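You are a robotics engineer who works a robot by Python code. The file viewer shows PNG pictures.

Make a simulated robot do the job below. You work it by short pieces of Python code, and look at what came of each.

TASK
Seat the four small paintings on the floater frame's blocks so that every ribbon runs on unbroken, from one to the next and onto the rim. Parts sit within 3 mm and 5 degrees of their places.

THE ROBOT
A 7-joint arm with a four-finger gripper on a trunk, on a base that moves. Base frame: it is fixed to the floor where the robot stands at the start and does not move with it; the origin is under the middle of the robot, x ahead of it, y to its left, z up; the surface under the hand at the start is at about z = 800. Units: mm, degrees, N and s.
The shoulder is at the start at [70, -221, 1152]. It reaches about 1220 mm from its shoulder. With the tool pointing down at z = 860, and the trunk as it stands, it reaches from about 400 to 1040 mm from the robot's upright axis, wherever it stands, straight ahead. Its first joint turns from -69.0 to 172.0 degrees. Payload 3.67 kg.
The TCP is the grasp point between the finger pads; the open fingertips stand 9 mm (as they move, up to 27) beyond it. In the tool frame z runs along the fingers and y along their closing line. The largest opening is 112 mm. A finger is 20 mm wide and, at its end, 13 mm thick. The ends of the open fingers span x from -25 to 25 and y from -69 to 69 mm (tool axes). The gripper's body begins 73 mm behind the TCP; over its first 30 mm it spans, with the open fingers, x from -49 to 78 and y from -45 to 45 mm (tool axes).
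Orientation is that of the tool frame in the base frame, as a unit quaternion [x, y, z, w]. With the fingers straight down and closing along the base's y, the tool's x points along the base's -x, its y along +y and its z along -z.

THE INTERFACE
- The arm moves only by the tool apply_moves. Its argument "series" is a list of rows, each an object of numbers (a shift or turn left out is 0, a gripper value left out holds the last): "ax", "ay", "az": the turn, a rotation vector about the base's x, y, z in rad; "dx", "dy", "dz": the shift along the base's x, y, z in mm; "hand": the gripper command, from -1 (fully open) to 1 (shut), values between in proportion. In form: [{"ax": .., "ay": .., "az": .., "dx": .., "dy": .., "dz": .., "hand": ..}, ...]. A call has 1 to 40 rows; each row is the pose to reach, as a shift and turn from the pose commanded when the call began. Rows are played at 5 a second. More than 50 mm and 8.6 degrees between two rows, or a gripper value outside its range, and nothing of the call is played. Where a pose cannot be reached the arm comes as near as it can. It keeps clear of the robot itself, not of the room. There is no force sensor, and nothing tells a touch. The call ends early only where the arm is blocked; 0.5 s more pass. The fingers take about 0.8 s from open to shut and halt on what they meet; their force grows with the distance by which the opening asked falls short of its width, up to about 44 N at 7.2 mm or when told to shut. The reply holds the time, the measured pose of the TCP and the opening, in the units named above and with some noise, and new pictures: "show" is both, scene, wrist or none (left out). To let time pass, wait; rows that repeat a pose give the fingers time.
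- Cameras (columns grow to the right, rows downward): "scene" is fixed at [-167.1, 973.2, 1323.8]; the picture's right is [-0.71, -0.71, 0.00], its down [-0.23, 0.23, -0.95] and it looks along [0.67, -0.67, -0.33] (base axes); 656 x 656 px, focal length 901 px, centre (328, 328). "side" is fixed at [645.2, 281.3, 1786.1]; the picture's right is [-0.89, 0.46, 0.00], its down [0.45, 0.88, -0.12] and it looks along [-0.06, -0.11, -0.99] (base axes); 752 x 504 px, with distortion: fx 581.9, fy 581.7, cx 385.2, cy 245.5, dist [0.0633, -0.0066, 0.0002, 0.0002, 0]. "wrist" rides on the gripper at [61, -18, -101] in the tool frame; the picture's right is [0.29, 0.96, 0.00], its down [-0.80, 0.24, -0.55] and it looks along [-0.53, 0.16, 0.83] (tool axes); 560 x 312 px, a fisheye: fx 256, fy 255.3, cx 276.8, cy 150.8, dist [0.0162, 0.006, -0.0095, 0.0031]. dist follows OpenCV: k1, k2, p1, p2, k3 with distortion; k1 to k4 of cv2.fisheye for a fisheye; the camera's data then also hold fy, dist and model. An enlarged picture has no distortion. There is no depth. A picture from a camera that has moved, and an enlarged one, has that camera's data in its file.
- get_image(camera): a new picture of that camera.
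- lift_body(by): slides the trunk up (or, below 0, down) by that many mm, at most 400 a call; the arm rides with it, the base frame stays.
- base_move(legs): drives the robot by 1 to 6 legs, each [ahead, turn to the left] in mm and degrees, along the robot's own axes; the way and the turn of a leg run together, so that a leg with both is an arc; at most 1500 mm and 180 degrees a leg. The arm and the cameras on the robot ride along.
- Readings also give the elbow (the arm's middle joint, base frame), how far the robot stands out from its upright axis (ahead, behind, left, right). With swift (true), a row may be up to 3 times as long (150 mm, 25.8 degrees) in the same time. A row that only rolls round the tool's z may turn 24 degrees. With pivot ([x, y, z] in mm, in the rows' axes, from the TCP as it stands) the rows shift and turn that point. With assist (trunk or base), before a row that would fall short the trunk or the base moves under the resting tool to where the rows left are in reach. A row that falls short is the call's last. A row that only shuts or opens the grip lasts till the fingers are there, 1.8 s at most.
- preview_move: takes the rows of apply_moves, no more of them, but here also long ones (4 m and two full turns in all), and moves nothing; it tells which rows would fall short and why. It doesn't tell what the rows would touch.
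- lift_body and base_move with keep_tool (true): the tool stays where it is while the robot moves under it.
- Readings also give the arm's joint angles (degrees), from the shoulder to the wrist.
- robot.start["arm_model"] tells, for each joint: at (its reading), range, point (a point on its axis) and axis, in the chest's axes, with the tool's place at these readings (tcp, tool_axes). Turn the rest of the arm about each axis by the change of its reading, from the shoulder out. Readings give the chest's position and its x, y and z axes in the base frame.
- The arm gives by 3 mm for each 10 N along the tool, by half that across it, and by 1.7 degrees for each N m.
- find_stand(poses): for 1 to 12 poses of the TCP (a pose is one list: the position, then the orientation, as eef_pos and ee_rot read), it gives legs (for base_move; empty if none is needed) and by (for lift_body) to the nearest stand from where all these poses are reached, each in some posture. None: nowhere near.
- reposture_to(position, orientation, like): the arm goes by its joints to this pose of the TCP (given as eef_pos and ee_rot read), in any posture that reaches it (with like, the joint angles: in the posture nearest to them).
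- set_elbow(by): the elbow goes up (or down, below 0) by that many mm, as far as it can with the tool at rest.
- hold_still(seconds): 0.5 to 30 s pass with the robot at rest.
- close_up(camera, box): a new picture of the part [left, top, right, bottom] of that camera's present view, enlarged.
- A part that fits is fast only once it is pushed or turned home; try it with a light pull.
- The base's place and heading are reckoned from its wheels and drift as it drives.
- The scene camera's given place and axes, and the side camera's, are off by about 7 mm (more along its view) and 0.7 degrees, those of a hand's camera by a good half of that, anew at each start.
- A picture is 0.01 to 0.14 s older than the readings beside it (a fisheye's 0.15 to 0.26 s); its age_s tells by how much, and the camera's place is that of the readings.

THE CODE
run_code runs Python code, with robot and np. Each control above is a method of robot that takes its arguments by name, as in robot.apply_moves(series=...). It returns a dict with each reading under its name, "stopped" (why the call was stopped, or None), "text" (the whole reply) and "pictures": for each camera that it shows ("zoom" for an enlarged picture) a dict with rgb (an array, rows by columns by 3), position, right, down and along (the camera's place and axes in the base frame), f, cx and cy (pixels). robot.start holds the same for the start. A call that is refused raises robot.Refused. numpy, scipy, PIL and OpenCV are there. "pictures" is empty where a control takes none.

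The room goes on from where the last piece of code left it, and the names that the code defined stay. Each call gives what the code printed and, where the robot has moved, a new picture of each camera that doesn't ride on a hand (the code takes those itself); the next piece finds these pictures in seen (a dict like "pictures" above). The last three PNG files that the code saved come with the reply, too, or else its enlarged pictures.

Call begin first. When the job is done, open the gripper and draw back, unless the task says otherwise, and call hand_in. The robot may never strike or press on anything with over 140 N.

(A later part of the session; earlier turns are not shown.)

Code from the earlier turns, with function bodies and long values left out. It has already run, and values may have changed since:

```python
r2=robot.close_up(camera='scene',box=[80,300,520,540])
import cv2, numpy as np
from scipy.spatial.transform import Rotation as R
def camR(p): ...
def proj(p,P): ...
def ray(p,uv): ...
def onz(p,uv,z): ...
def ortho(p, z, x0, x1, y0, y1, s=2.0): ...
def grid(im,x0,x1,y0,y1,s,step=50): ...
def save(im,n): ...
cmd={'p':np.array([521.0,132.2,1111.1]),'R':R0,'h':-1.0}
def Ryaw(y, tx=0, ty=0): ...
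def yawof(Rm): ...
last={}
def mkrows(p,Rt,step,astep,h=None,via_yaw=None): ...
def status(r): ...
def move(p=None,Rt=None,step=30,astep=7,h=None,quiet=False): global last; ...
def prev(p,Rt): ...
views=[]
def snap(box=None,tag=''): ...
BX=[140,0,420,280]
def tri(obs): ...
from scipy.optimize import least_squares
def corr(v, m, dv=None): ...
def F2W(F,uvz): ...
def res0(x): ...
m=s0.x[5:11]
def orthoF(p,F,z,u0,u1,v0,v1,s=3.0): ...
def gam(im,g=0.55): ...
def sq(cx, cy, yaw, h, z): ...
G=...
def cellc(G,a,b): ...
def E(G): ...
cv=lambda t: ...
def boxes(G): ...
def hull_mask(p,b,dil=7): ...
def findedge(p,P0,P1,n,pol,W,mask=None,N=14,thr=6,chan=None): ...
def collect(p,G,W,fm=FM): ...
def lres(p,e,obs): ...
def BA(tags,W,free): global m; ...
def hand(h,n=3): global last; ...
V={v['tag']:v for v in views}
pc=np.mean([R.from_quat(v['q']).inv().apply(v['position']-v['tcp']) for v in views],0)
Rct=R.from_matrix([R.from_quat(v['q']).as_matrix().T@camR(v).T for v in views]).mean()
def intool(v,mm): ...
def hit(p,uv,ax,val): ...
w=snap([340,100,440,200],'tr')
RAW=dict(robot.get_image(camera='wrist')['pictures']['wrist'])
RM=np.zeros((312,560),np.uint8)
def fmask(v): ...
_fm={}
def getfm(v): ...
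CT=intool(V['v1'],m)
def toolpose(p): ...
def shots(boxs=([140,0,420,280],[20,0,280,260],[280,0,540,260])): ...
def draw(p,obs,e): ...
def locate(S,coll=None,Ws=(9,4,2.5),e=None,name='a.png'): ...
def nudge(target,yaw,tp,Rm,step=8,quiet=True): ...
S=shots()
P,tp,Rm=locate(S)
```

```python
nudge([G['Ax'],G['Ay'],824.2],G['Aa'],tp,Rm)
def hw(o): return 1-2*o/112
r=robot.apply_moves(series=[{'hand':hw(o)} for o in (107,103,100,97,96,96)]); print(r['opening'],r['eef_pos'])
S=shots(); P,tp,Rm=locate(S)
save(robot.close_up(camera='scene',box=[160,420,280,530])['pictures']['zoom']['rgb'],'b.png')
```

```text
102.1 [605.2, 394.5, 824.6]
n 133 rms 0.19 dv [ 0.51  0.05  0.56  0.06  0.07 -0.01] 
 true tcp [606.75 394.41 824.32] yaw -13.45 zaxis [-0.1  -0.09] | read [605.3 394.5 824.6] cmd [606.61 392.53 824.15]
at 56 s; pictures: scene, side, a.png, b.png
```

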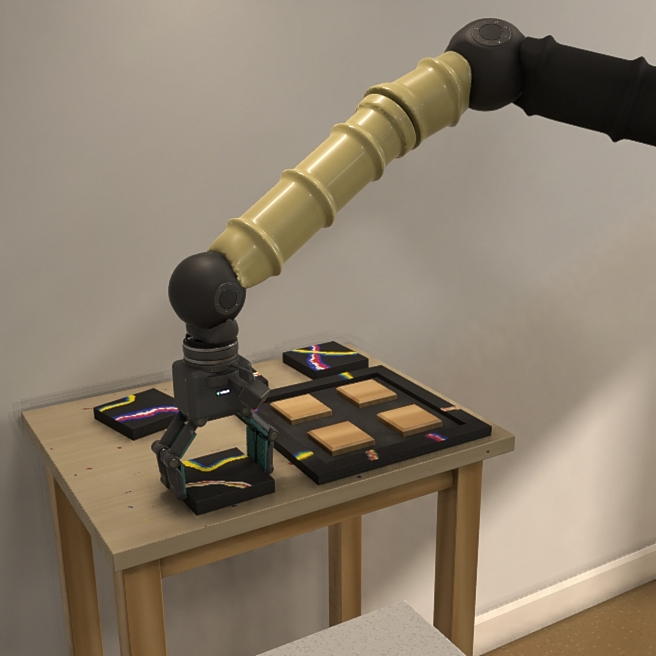

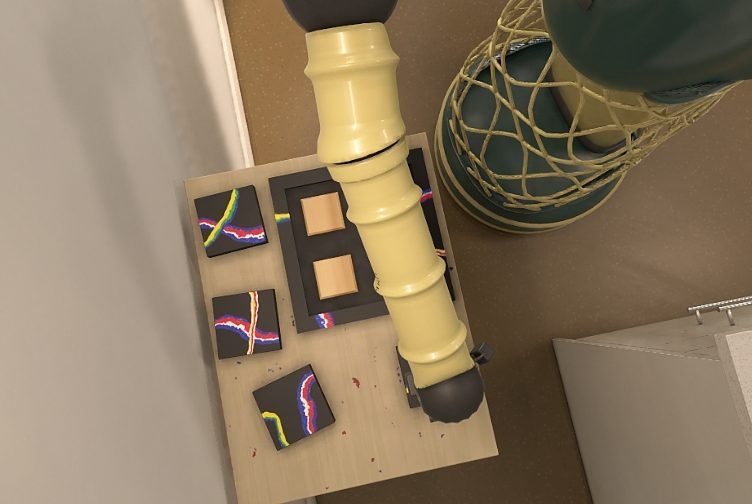

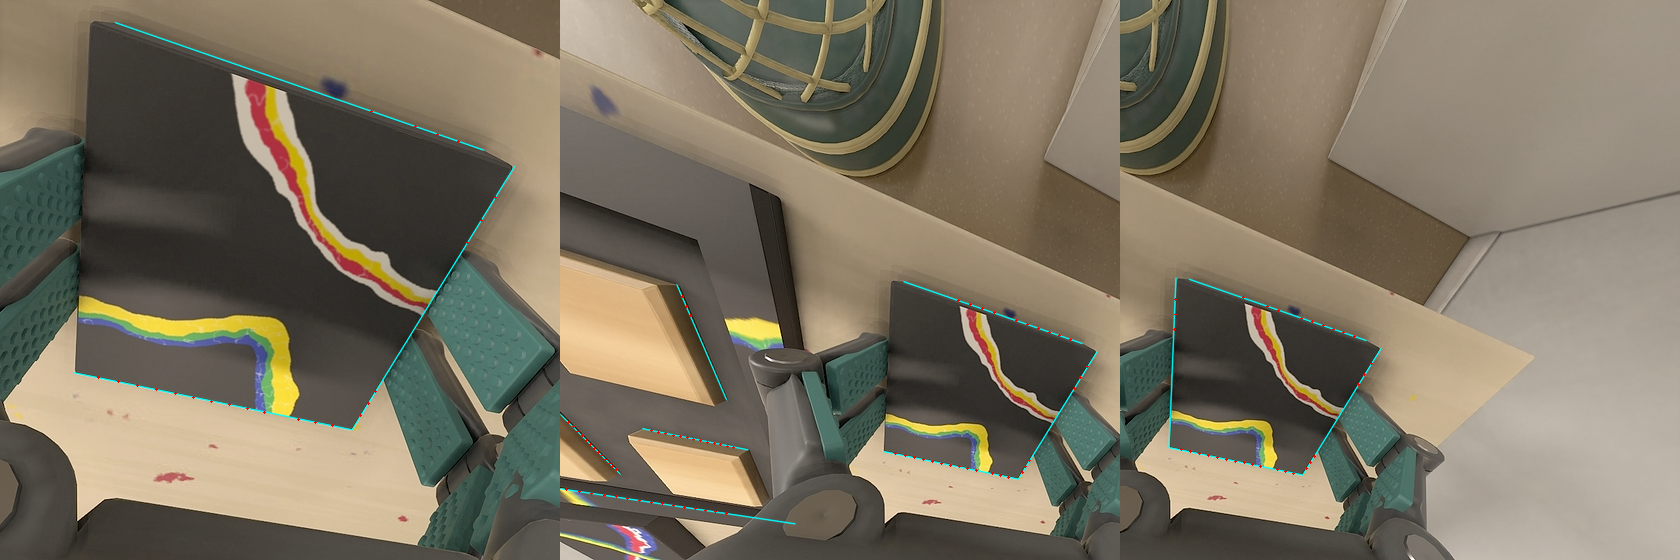

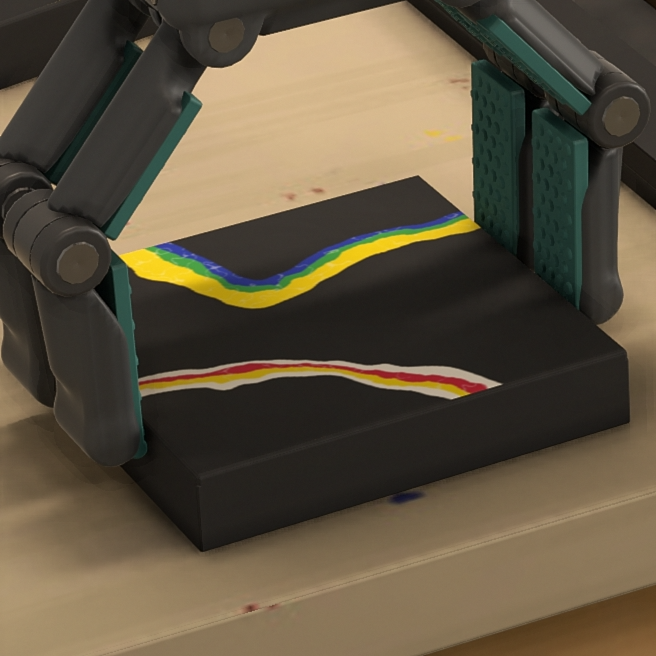

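```python
zsA=robot.close_up(camera='scene',box=[160,420,280,530])['pictures']['zoom']
z0=r2['pictures']['zoom']
# start picture of the scene camera, hand-picked corners
e=E(G)
def cor(n,i,z): return sq(G[n+'x'],G[n+'y'],G[n+'a'],G['ph'],z)[i][0]   # 0:NE 1:NW 2:SW 3:SE
fo=lambda i,z: sq(G['fx'],G['fy'],G['fa'],G['ro'],z)[i][0]
L=[(cor('A',0,G['zp']),(232,369)),(cor('A',1,G['zp']),(123,399)),(cor('A',2,G['zt']),(174,470)),(cor('A',3,G['zt']),(290,435)),
(cor('B',0,G['zp']),(110,281)),(cor('B',1,G['zp']),(21,311)),(cor('B',2,G['zt']),(80,358)),(cor('B',3,G['zt']),(171,327)),
(cor('C',0,G['zp']),(241,238)),(cor('C',1,G['zp']),(153,252)),(cor('C',2,G['zt']),(188,302)),(cor('D',0,G['zp']),(382,210)),(cor('D',1,G['zp']),(303,227)),
(fo(2,G['zt']),(356,424)),(fo(3,G['zt']),(613,350)),(fo(1,G['zr']),(219,297))]
s=least_squares(lambda x:np.r_[np.concatenate([proj(corr(z0,x),X)-uv for X,uv in L]),x/[20,20,40,2,2,2]],np.zeros(6)); ms=s.x; print(ms,np.std(s.fun))
ps_=corr(zsA,ms)
print([proj(ps_,cor('A',i,z)) for i,z in((0,G['zp']),(3,G['zp']),(3,G['zt']),(2,G['zp']),(2,G['zt']))])
im=gam(zsA['rgb']).copy()
for d in (5,7,9):
    for sy in(1,-1):
        a,b=proj(ps_,tp+Rm.apply([[25,sy*52,tp[2]-G['zp']+d],[5,sy*52,tp[2]-G['zp']+d]]))
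        cv2.circle(im,tuple(np.round(a).astype(int)),1,(255,0,0),-1)
for i in range(4):
    for zz_ in (G['zp'],G['zt']): cv2.circle(im,tuple(np.round(proj(ps_,cor('A',i,zz_))).astype(int)),1,(0,255,255),-1)
save(cv2.resize(im[380:600,60:280],None,fx=4,fy=4,interpolation=cv2.INTER_CUBIC),'a.png')
HA=dict(p=Rm.inv().apply(np.array([G['Ax'],G['Ay'],G['zp']])-tp),yaw=G['Aa']-yawof(Rm)); print(HA)
move(cmd['p']+[0,0,12],step=4)
save(gam(robot.close_up(camera='scene',box=[160,420,280,530])['pictures']['zoom']['rgb']),'b.png')
```

```text
[ -0.69  -3.97 -21.72   0.24  -0.07   0.68] 1.1048048806439574
[array([418.33, 173.75]), array([626.08, 348.83]), array([628.49, 418.99]), array([194.91, 477.27]), array([199.76, 550.17])]
{'p': array([ 0.33, -0.07,  5.32]), 'yaw': np.float64(0.060785826577307134)}
t 56.8 pos [607.5, 393.3, 837.4] err [0.89 0.77 1.25] yaw -13.6 rerr [-0.1   0.06 -0.19] open 102.1 j [108.3, -18.7, 59.1, 78.5, -61.9, -59.9, 97.9] stop None
at 57 s; pictures: scene, side, a.png, b.png
```

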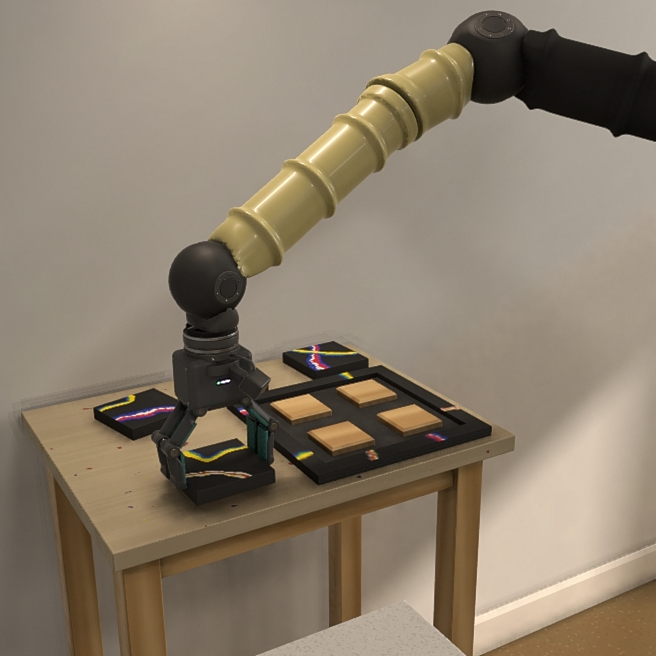

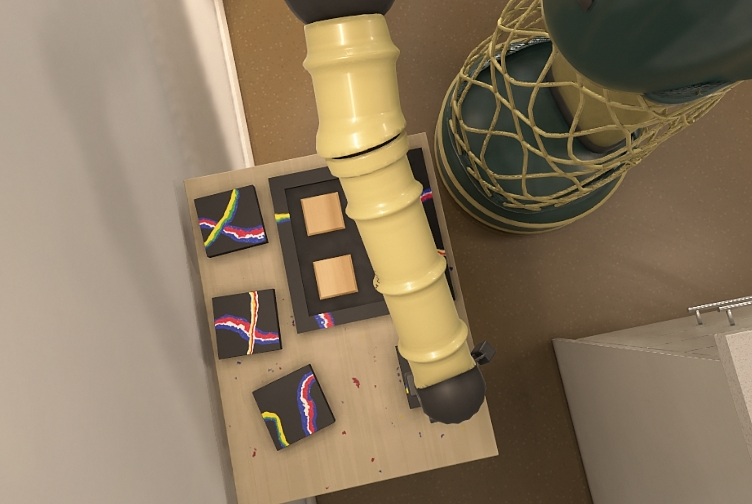

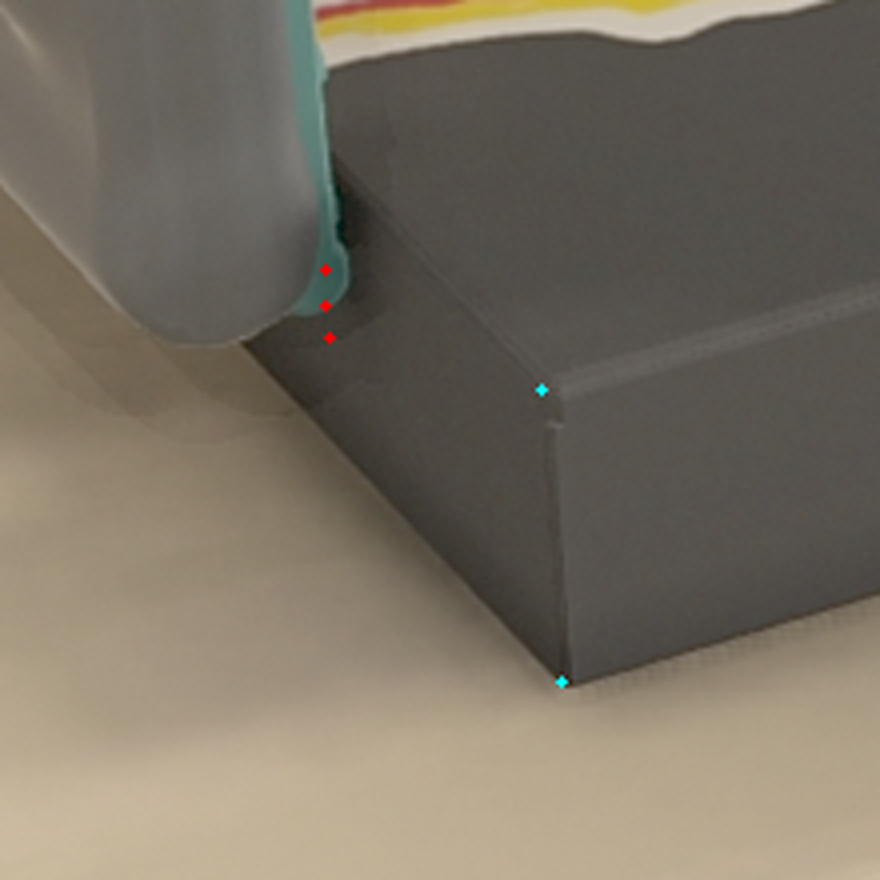

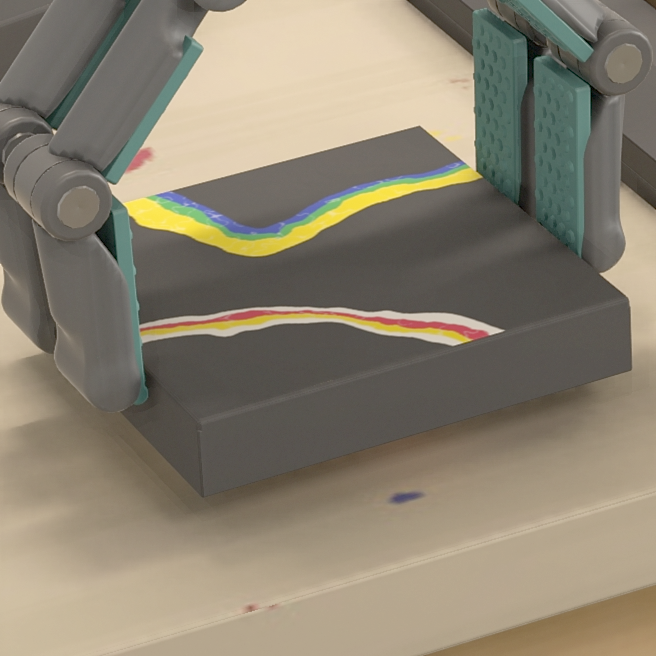

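```python
TH=G['zp']-G['zt']
PZ={n:G['zp'] for n in 'ABCD'}   # top heights of resting paintings
held={'n':None}
def E2():
    e={k:v for k,v in E(G).items() if k[0] not in('pt','pb')}
    for n in 'ABCD':
        if n==held['n']: continue
        for k,s in enumerate(sq(G[n+'x'],G[n+'y'],G[n+'a'],G['ph'],PZ[n])): e['pt',n,k]=s
        if PZ[n]<821:
            for k,s in enumerate(sq(G[n+'x'],G[n+'y'],G[n+'a'],G['ph'],G['zt'])): e['pb',n,k]=s
    return e
def hullpts(p,Pw,dil=7):
    mk=np.zeros(p['rgb'].shape[:2],np.uint8)
    # clip to the space in front of the camera
    Pw=np.asarray(Pw); pts=np.concatenate([Pw[i]+(Pw[j]-Pw[i])*np.linspace(0,1,12)[:,None] for i in range(len(Pw)) for j in range(i)])
    pts=pts[(pts-p['position'])@p['along']>25]
    if len(pts)<3: return mk
    cv2.fillConvexPoly(mk,cv2.convexHull(proj(p,pts).astype(np.int32)),1); return cv2.dilate(mk,np.ones((dil,dil)))
def heldpts(tp,Rm):
    h=G['ph']; return tp+Rm.apply([np.array([a*h,b*h,z])+held['p'] for z in(0,TH) for a,b in((1,1),(1,-1),(-1,-1),(-1,1))])
def coll2(p,W):
    e=E2(); o=p['position']; obs=[]; fm=getfm(p)
    hm={n:hullpts(p,[s[0] for z in(PZ[n],PZ[n]-TH) for s in sq(G[n+'x'],G[n+'y'],G[n+'a'],G['ph'],z)]) for n in 'ABCD' if n!=held['n']}
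    if held['n']: fm=np.maximum(fm,hullpts(p,heldpts(*toolpose(p)),15))
    fr=hullpts(p,[s[0] for z in(G['zr'],G['zt']) for s in sq(G['fx'],G['fy'],G['fa'],G['ro'],z)])
    allp=np.maximum.reduce([fm]+list(hm.values()))
    for key,(P0,P1,n) in e.items():
        mid=(P0+P1)/2; dv=o-mid; face=(dv@n)/dv[2]; k=key[0]; uv=None
        if np.linalg.norm(dv)>400: continue
        if k=='bc' and -0.8<face<-0.02: uv=findedge(p,P0,P1,n,-1,W,allp)
        elif k=='bf' and face>0.4: uv=findedge(p,P0,P1,n,-1,min(W,2.5),allp,thr=4)
        elif k=='ri' and face<-0.25: uv=findedge(p,P0,P1,n,1,min(W,4),allp,N=30,thr=4)
        elif (k=='ro' and face<-0.02) or (k=='rt' and face>0.05): uv=findedge(p,P0,P1,n,1,W,allp,N=30,thr=15)
        elif k in('pt','pb') and PZ[key[1]]<821 and ((k=='pt' and face<-0.02) or (k=='pb' and face>0.05)):
            uv=findedge(p,P0,P1,n,1,W,np.maximum.reduce([fm]+([fr] if np.hypot(*(o[:2]-mid[:2]))>130 else [])+[v for q,v in hm.items() if q!=key[1]]),thr=12)
        if uv is not None and len(uv)>=3: obs.append((key,uv))
    return obs
def loc(name='a.png',boxs=([140,0,420,280],[20,0,280,260],[280,0,540,260])):
    global S,P,tp,Rm
    S=shots(boxs); P,tp,Rm=locate(S,coll2,e=E2(),name=name)
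def fit_held(v):
    # pose of the held painting in the tool frame, from a view against a bright background
    p=intool(v,m); p.pop('L',None); x=np.r_[held['p'],0,0,0]
    def ed(x):
        Rr=R.from_rotvec(np.radians(x[3:])); e={}
        for z,nm in((0,'t'),(TH,'b')):
            for k,(a,b,n) in enumerate(sq(0,0,0,G['ph'],z)): e[nm,k]=(Rr.apply(a)+x[:3],Rr.apply(b)+x[:3],Rr.apply(n))
        return e
    for W in(6,3):
        e=ed(x); obs=[]
        for key in (('b',0),('t',1),('t',2),('t',3)):
            uv=findedge(p,*e[key],1,W,None,N=30,thr=14)
            if len(uv)>2: obs.append((key,uv))
        s=least_squares(lambda y:np.r_[lres(p,ed(y),obs)/.5,(y[3:5])/2],x,loss='soft_l1'); x=s.x
    print('held',x,'rms',np.std(s.fun)/2,[len(o[1]) for o in obs]); return x,draw(p,obs,ed(x))
held.update(n='A',p=HA['p'])
move(cmd['p']+[0,0,30],step=10)
x,im=fit_held(shots([BX])[0]); save(im,'b.png')
move([cmd['p'][0],cmd['p'][1],890],step=15)
cA=cellc(G,-1,1); print(cA)
move([cA[0],cA[1]-1.5,890],Ryaw(G['fa']+90),step=20,astep=6)
move([cA[0],cA[1]-1.5,855],step=10)
loc()
```

```text
t 57.8 pos [607.4, 393.5, 867.2] err [0.79 0.97 1.05] yaw -13.6 rerr [-0.08  0.17 -0.19] open 102.1 j [110.1, -17.7, 61.2, 79.0, -61.1, -61.9, 97.6] stop None
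held [ 0.34  0.15  5.46 -0.04 -0.28  0.01] rms 0.45244826883886263 [30, 18, 27, 16]
t 59.1 pos [606.4, 393.3, 891.2] err [-0.21  0.77  1.2 ] yaw -13.6 rerr [-0.1   0.06 -0.19] open 102.1 j [111.8, -17.3, 62.0, 79.2, -59.7, -62.9, 97.1] stop None
[575.49 211.88]
t 62.4 pos [574.9, 211.6, 891.6] err [-0.59  1.22  1.6 ] yaw 74.8 rerr [ 0.29  0.37 -0.22] open 102.1 j [109.3, 4.4, 66.3, 105.2, -75.3, -64.3, 18.5] stop None
t 63.9 pos [575.0, 210.2, 854.1] err [-0.49 -0.18 -0.9 ] yaw 75.0 rerr [-0.23  0.11  0.03] open 102.1 j [107.1, 3.3, 64.2, 104.6, -78.0, -62.7, 19.3] stop None
n 240 rms 0.17 dv [ 1.35 -0.07  1.3   0.06 -0.1   0.01] 
 true tcp [574.88 211.35 853.93] yaw 75.01 zaxis [-0.11 -0.13] | read [575.2 210.3 854.4] cmd [575.49 210.38 855.  ]
at 64 s; pictures: scene, side, b.png, a.png
```

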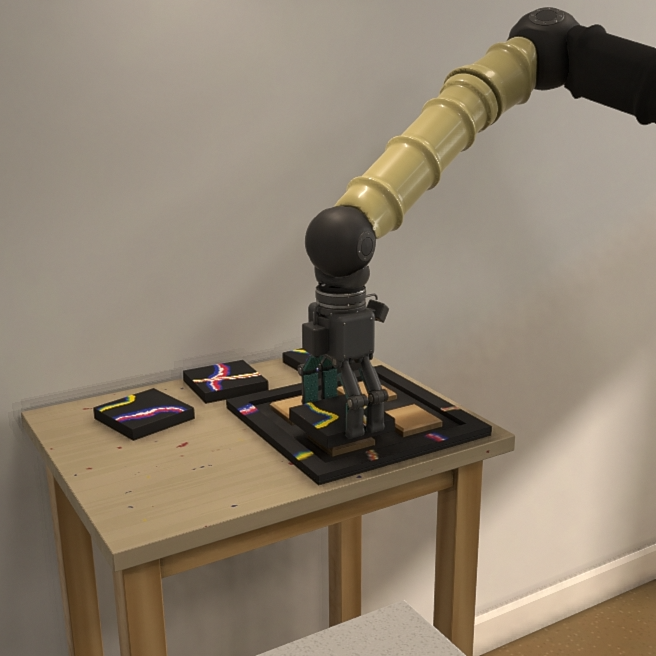

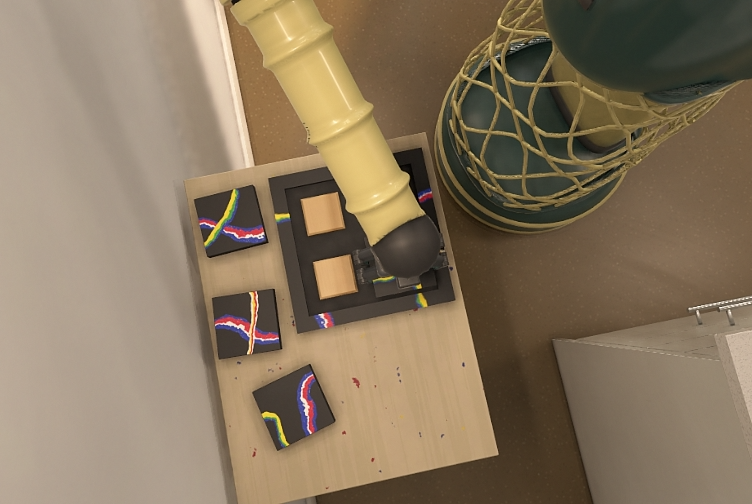

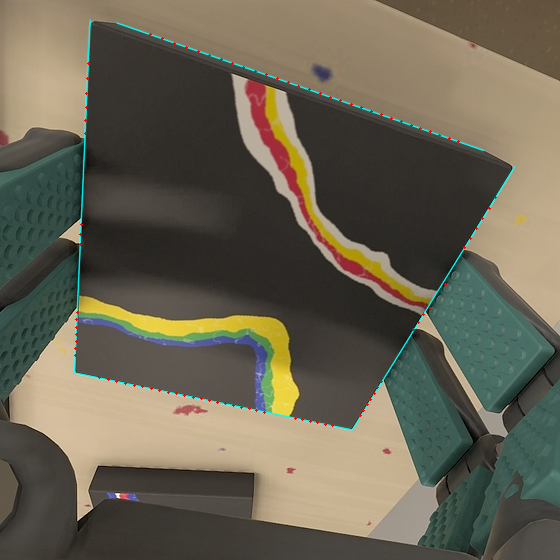

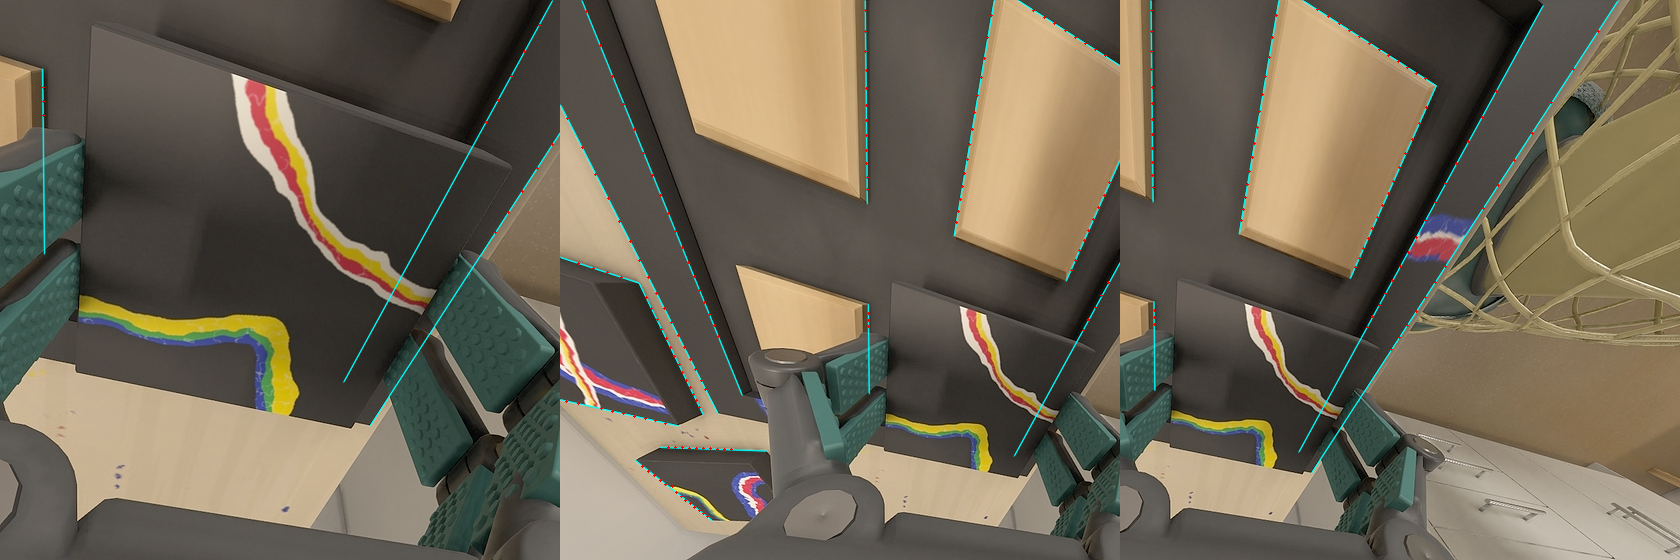

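```python
def place_step(c,yaw,zbot,step=3):
    Rt=Ryaw(yaw); tgt=np.array([c[0],c[1],zbot+TH])-Rt.apply(held['p'])
    nudge(tgt,yaw,tp,Rm,step=step); loc()
    b=tp+Rm.apply(held['p']+[0,0,TH]); print('  painting bottom centre off by',b[:2]-c,'z %.1f'%b[2],'yaw err %.2f'%((yawof(Rm)-yaw+180)%360-180),'open',S[0]['open'])
held['p']=np.array([0.34,0.05,5.4])
place_step(cA,G['fa']+90,822)
place_step(cA,G['fa']+90,820)
save(gam(robot.close_up(camera='scene',box=[280,380,400,490])['pictures']['zoom']['rgb']),'b.png')
```

```text
n 195 rms 0.18 dv [ 1.03  0.12  0.1  -0.01 -0.03 -0.04] 
 true tcp [575.94 213.29 845.45] yaw 75.01 zaxis [0.23 0.17] | read [576.1 213.  844.4] cmd [576.23 211.22 845.7 ]
  painting bottom centre off by [0.4  1.16] z 822.8 yaw err -0.01 open 102.1
n 201 rms 0.16 dv [-0.04 -0.11  0.6   0.13 -0.03  0.01] 
 true tcp [575.19 211.49 842.83] yaw 75.02 zaxis [-0.16 -0.18] | read [574.7 210.8 843.8] cmd [575.92 210.13 842.87]
  painting bottom centre off by [-0.5  -0.77] z 820.2 yaw err 0.00 open 102.1
at 67 s; pictures: scene, side, a.png, b.png
```

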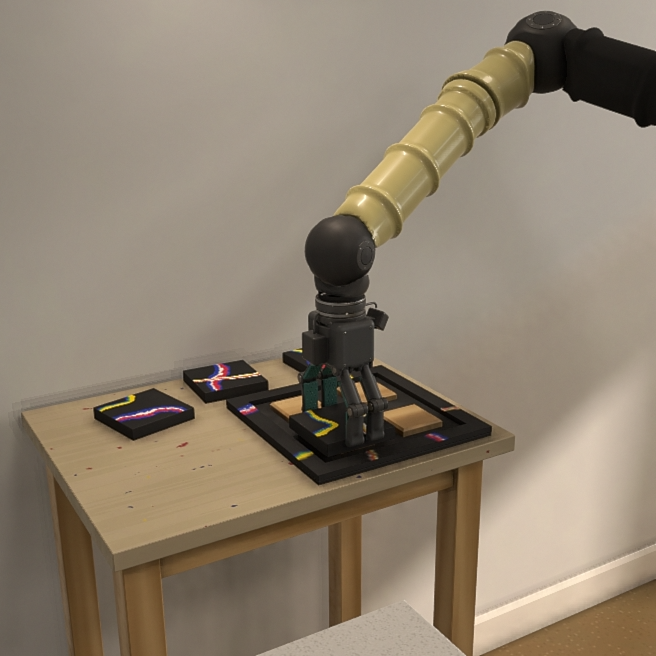

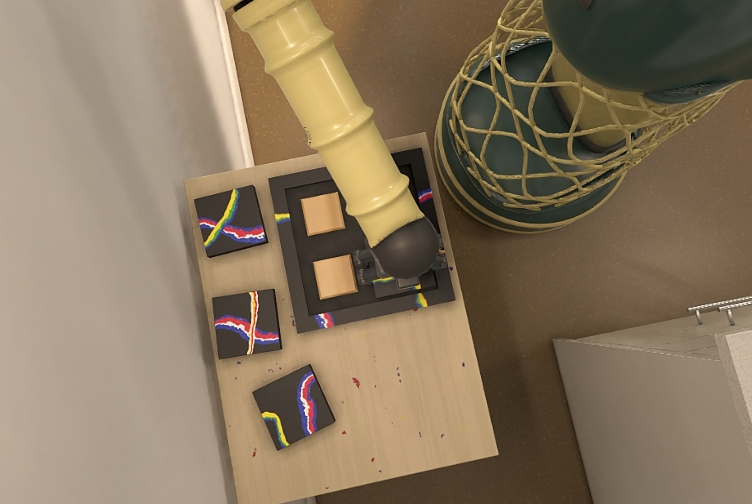

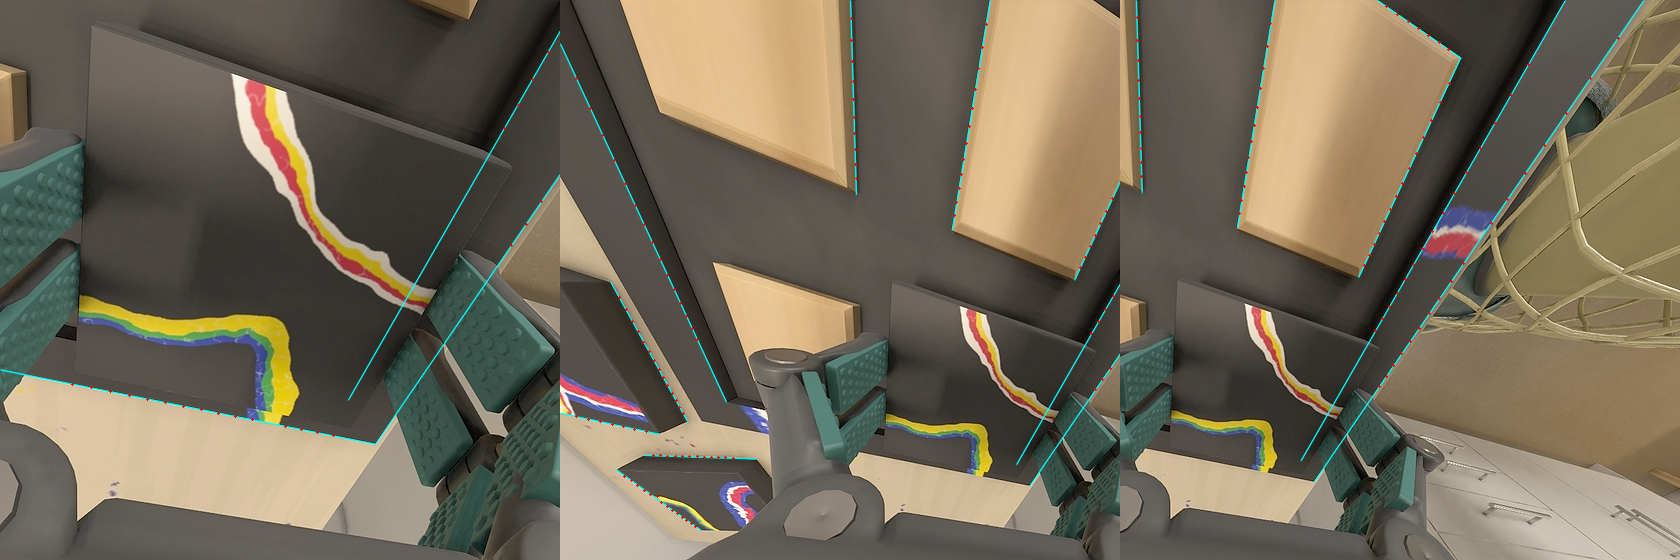

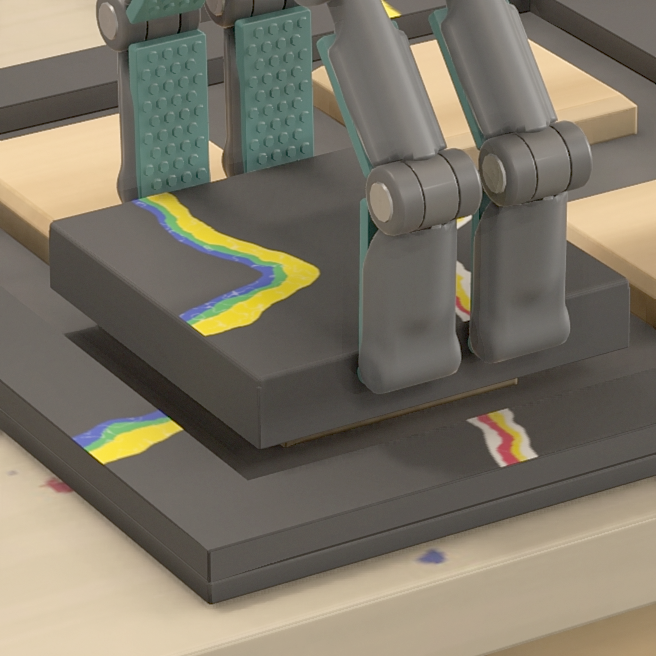

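```python
def place_step(c,yaw,zbot,step=2,g=0.5):
    b=tp+Rm.apply(held['p']+[0,0,TH]); d=np.r_[g*(c-b[:2]),zbot-b[2]]
    ye=(yaw-yawof(Rm)+180)%360-180
    move(cmd['p']+d,R.from_euler('z',g*ye,degrees=True)*cmd['R'],step=step,quiet=True); loc()
    b=tp+Rm.apply(held['p']+[0,0,TH]); print('  painting bottom centre off by',b[:2]-c,'z %.1f'%b[2],'yaw err %.2f'%((yawof(Rm)-yaw+180)%360-180),'open',S[0]['open'])
place_step(cA,G['fa']+90,816)
place_step(cA,G['fa']+90,812.5)
save(gam(robot.close_up(camera='scene',box=[280,380,400,490])['pictures']['zoom']['rgb']),'b.png')
```

```text
n 198 rms 0.17 dv [ 1.54 -0.    0.78  0.16 -0.01 -0.04] 
 true tcp [575.43 211.83 838.54] yaw 75.02 zaxis [-0.15 -0.19] | read [575.6 212.2 839.8] cmd [576.17 210.51 838.67]
  painting bottom centre off by [-0.25 -0.43] z 815.9 yaw err 0.01 open 102.1
n 213 rms 0.17 dv [ 0.69 -0.13 -0.13  0.04 -0.05 -0.01] 
 true tcp [575.69 211.64 835.22] yaw 75.02 zaxis [-0.15 -0.18] | read [575.4 211.7 835.8] cmd [576.29 210.73 835.25]
  painting bottom centre off by [ 0.01 -0.62] z 812.6 yaw err 0.00 open 102.1
at 70 s; pictures: scene, side, a.png, b.png
```

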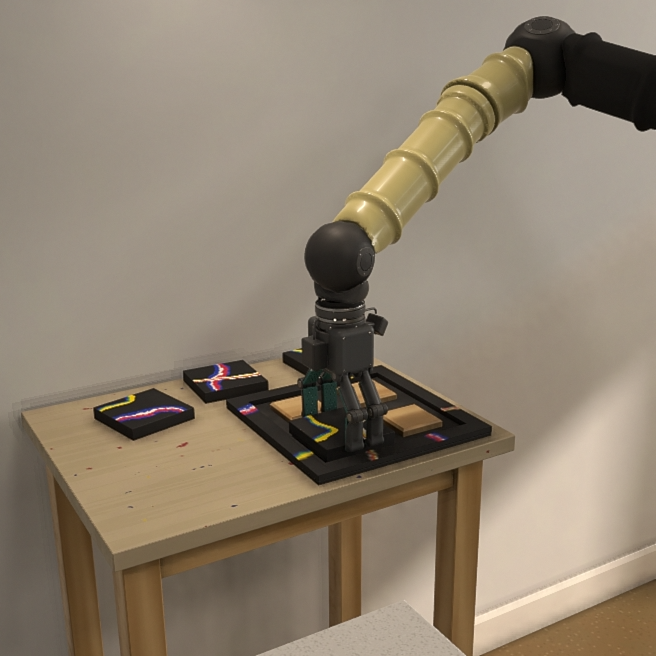

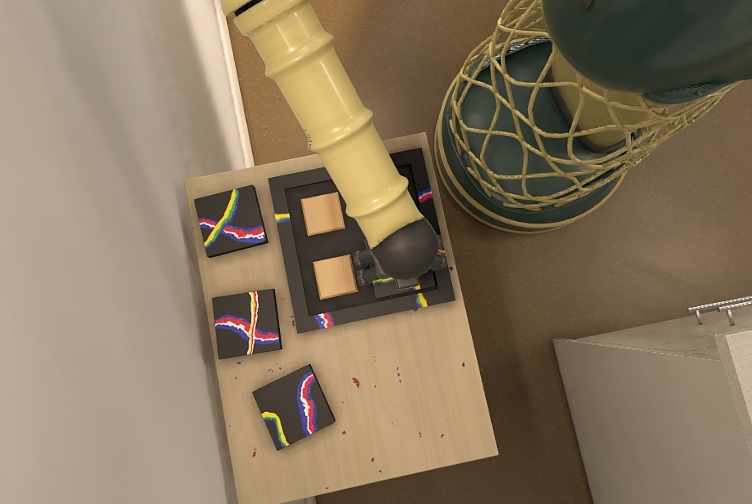

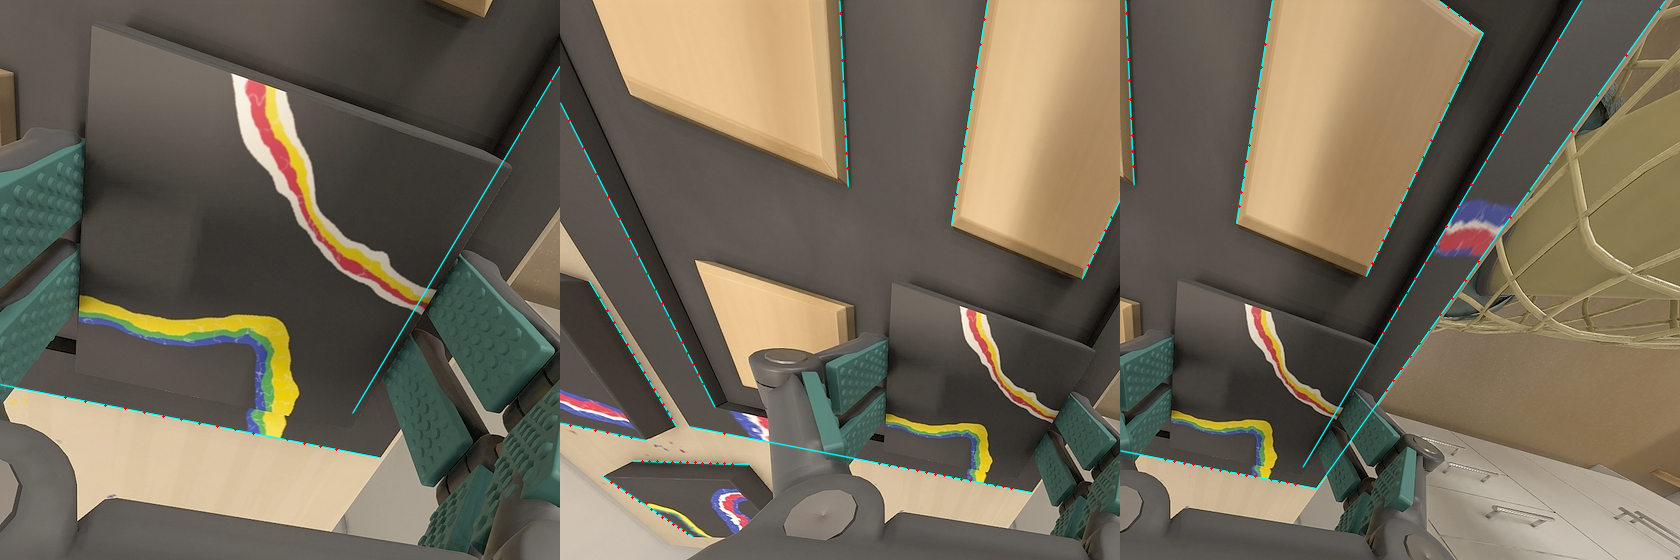

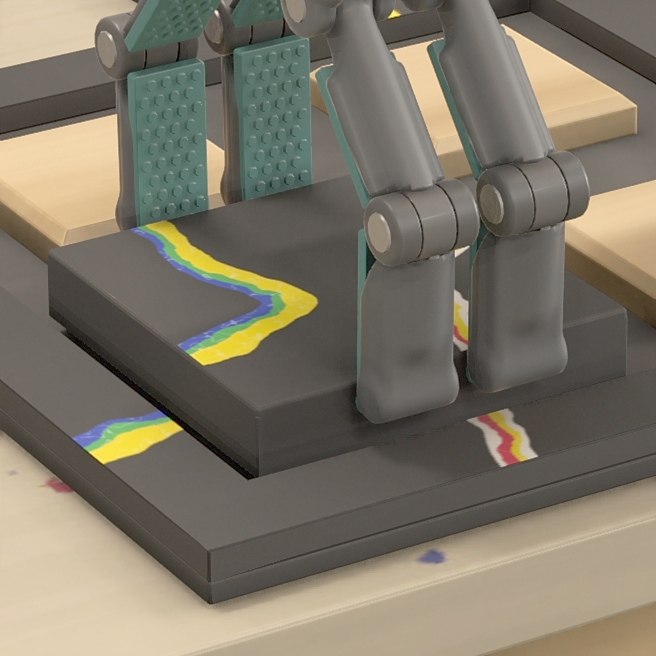

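```python
place_step(cA,G['fa']+90,809.5)
place_step(cA,G['fa']+90,807.3)
save(gam(robot.close_up(camera='scene',box=[280,380,400,490])['pictures']['zoom']['rgb']),'b.png')
```

```text
n 192 rms 0.18 dv [ 0.79  0.63  1.32  0.1  -0.05  0.07] 
 true tcp [575.27 212.34 832.31] yaw 75.01 zaxis [-0.14 -0.2 ] | read [575.7 212.5 833.2] cmd [576.29 211.04 832.15]
  painting bottom centre off by [-0.41  0.06] z 809.7 yaw err -0.00 open 102.1
n 192 rms 0.18 dv [ 0.41  0.96  0.8   0.11 -0.11 -0.09] 
 true tcp [575.64 213.07 830.71] yaw 75.04 zaxis [-0.01 -0.14] | read [575.8 212.8 831.4] cmd [576.5  211.01 829.76]
  painting bottom centre off by [0.01 0.82] z 808.1 yaw err 0.02 open 102.1
at 72 s; pictures: scene, side, a.png, b.png
```

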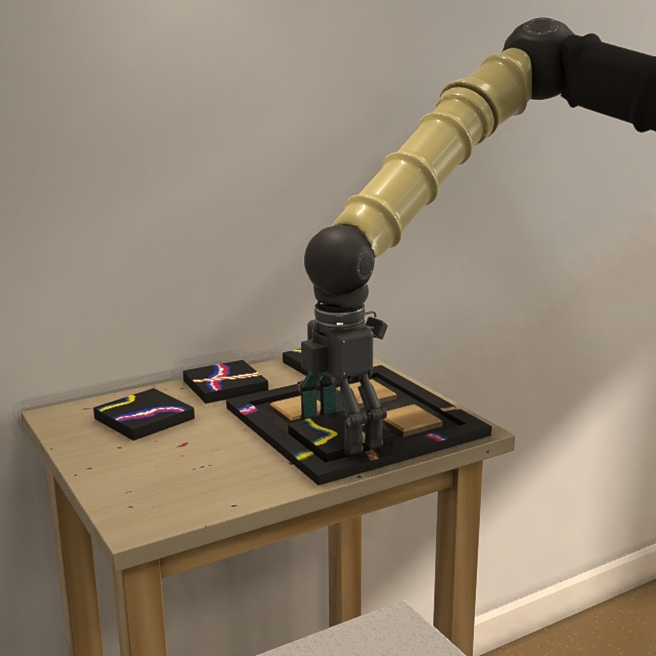

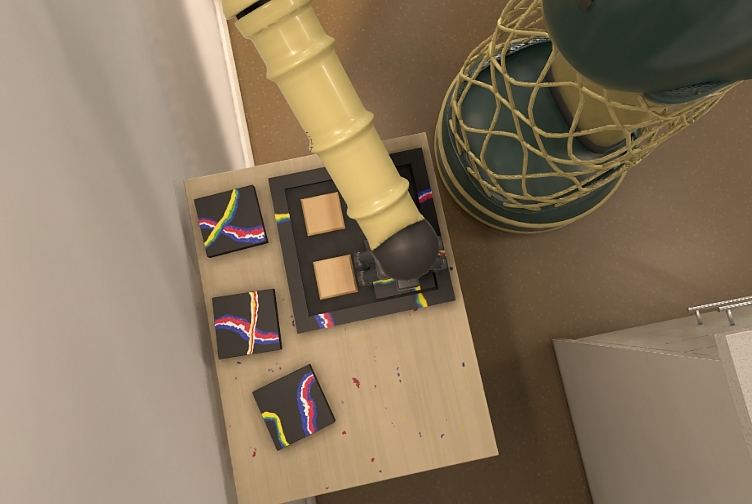

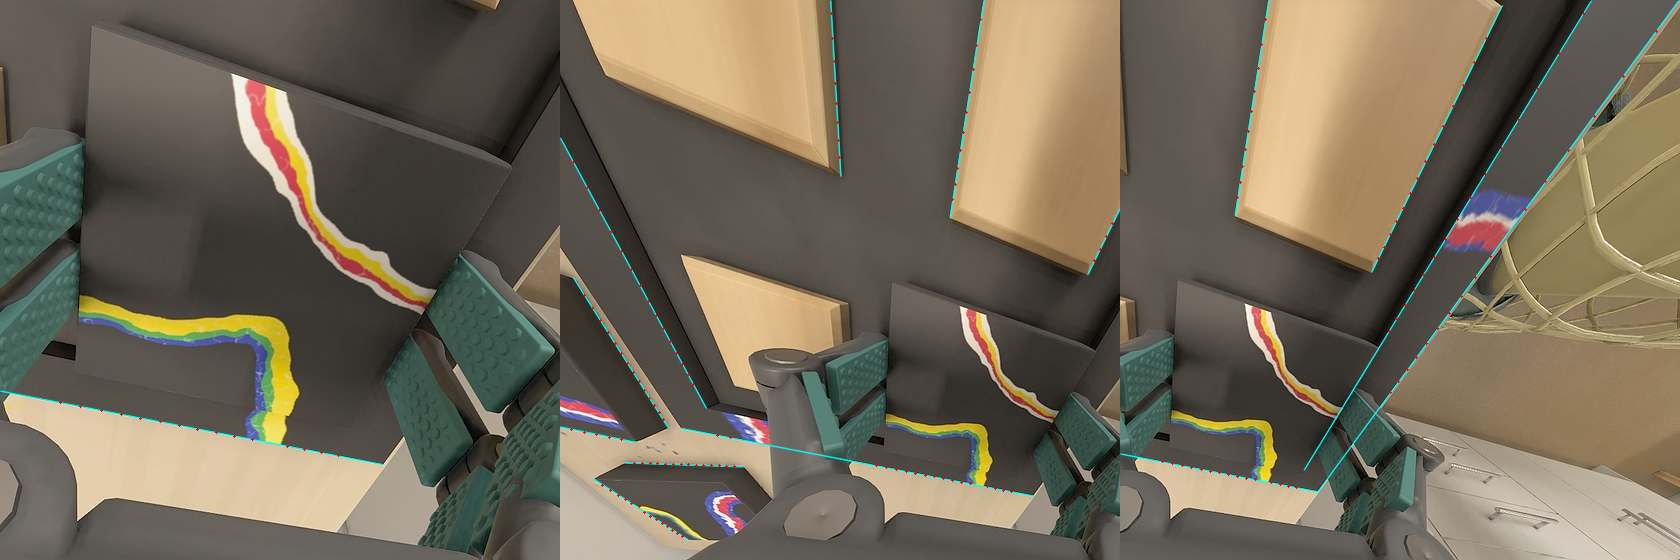

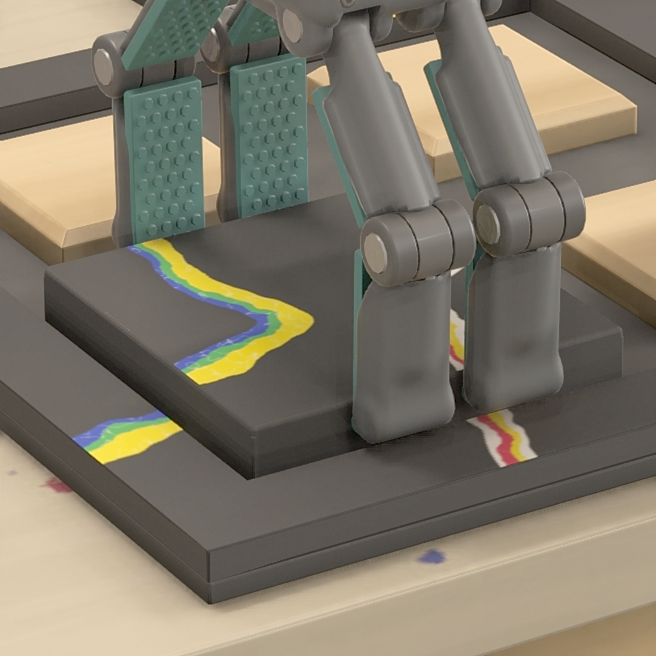

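```python
move(cmd['p']+[0,0,0.5],quiet=True)
r=robot.apply_moves(series=[{'hand':hw(o)} for o in (101,105,109,112,112)]); print(r['opening'])
b=tp+Rm.apply(held['p']); G['Ax'],G['Ay'],G['Aa']=b[0],b[1],yawof(Rm); PZ['A']=G['zf']+TH; held['n']=None
move(cmd['p']+[0,0,20],step=5,quiet=True); move(cmd['p']+[0,0,50],step=20)
save(gam(robot.close_up(camera='scene',box=[280,380,400,490])['pictures']['zoom']['rgb']),'b.png')
move([G['Bx'],G['By']-1.5,900],Ryaw(G['Ba']),step=30)
move([G['Bx'],G['By']-1.5,845],step=15)
loc()
```

```text
112.3
t 76.1 pos [576.8, 211.6, 901.3] err [0.3  0.59 1.04] yaw 75.0 rerr [ 0.03 -0.12  0.02] open 112.3 j [110.3, 4.4, 66.8, 105.0, -74.4, -64.9, 17.9] stop None
t 78.7 pos [836.0, 342.3, 901.4] err [0.05 0.34 1.4 ] yaw -1.6 rerr [ 0.    0.   -0.34] open 112.3 j [100.8, -18.0, 61.0, 45.2, -59.1, -75.7, 58.0] stop None
t 79.9 pos [835.2, 343.8, 845.1] err [-0.75  1.84  0.1 ] yaw -1.4 rerr [-0.23 -0.23 -0.11] open 112.3 j [97.3, -18.7, 59.0, 44.2, -60.5, -72.8, 57.8] stop None
n 135 rms 0.24 dv [ 0.41 -0.22 -1.58 -0.03  0.03  0.09] 
 true tcp [835.34 343.73 844.98] yaw -1.33 zaxis [0.2 0. ] | read [835.3 343.6 845.4] cmd [835.95 341.96 845.  ]
at 80 s; pictures: scene, side, b.png, a.png
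```

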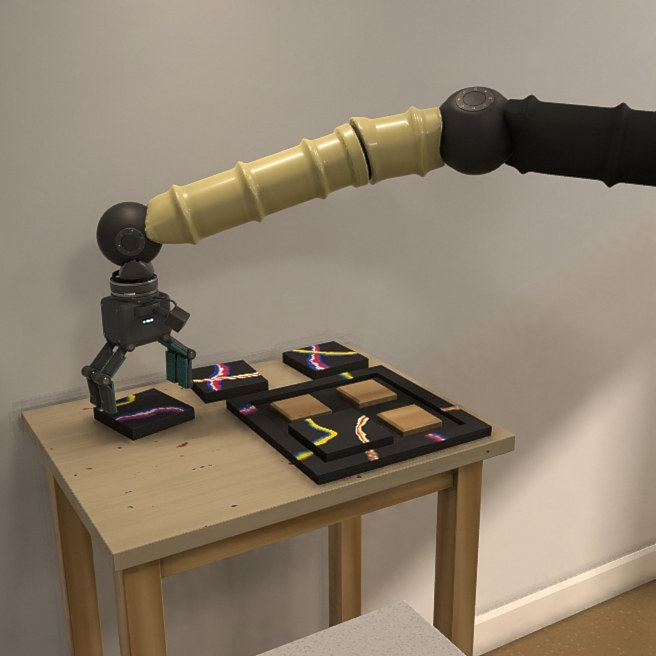

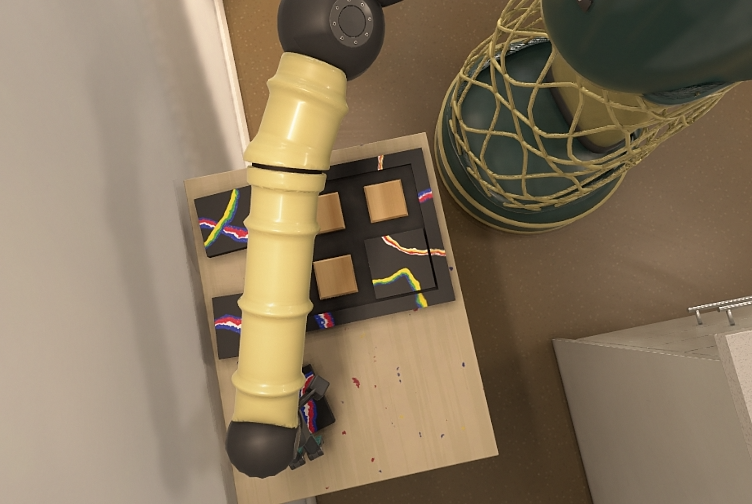

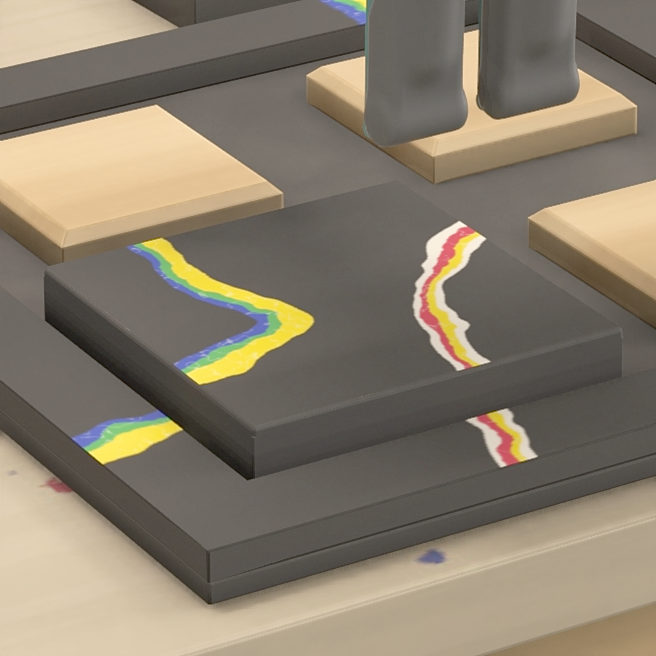

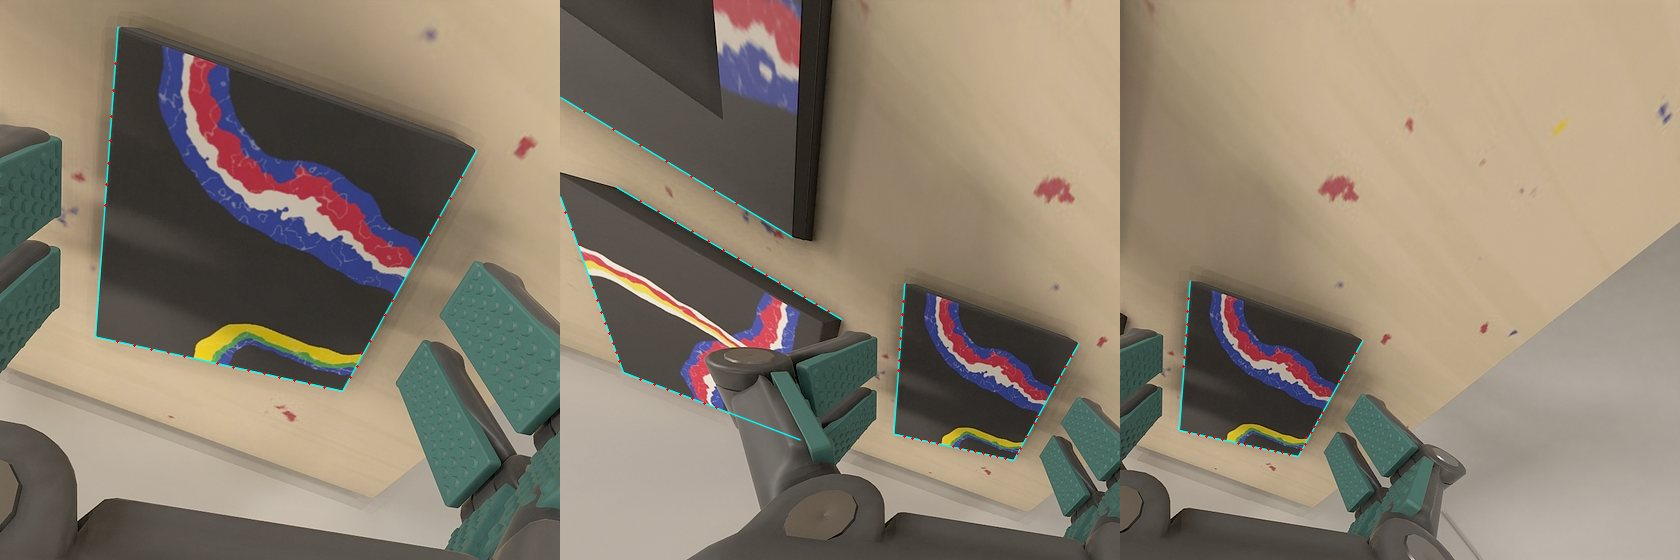

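```python
print(last['elbow'])
def approach(n,z,g=0.6,yaw=None):
    yaw=G[n+'a'] if yaw is None else yaw
    d=np.r_[g*(np.array([G[n+'x'],G[n+'y']])-tp[:2]),z-tp[2]]; ye=(yaw-yawof(Rm)+180)%360-180
    move(cmd['p']+d,R.from_euler('z',g*ye,degrees=True)*cmd['R'],step=5,quiet=True); loc()
    print('  off',tp[:2]-[G[n+'x'],G[n+'y']],'z',tp[2])
def grip(n):
    r=robot.apply_moves(series=[{'hand':hw(o)} for o in (107,103,100,97,96,96)]); print('opening',r['opening'])
    held.update(n=n,p=Rm.inv().apply(np.array([G[n+'x'],G[n+'y'],G['zp']])-tp)*[1,0,1])
    move(cmd['p']+[0,0,12],step=4,quiet=True); move(cmd['p']+[0,0,25],step=10)
    x,im=fit_held(shots([BX])[0]); save(im,'b.png'); held['p']=x[:3]; held['x']=x
approach('B',830); approach('B',825.8)
```

```text
[549.2, -22.6, 1190.8]
n 99 rms 0.17 dv [-0.88 -0.04  1.24  0.03  0.16  0.14] 
 true tcp [836.25 343.28 830.26] yaw -1.34 zaxis [ 0.14 -0.02] | read [836.3 343.4 829.7] cmd [836.32 341.8  830.02]
  off [ 0.3  -0.18] z 830.2562962431773
n 97 rms 0.16 dv [-0.02  0.85 -0.27  0.11  0.11  0.14] 
 true tcp [836.57 343.17 825.76] yaw -1.31 zaxis [ 0.17 -0.  ] | read [836.8 343.5 826.2] cmd [836.14 341.91 825.56]
  off [ 0.62 -0.29] z 825.7575136302931
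at 83 s; pictures: scene, side, a.png
```

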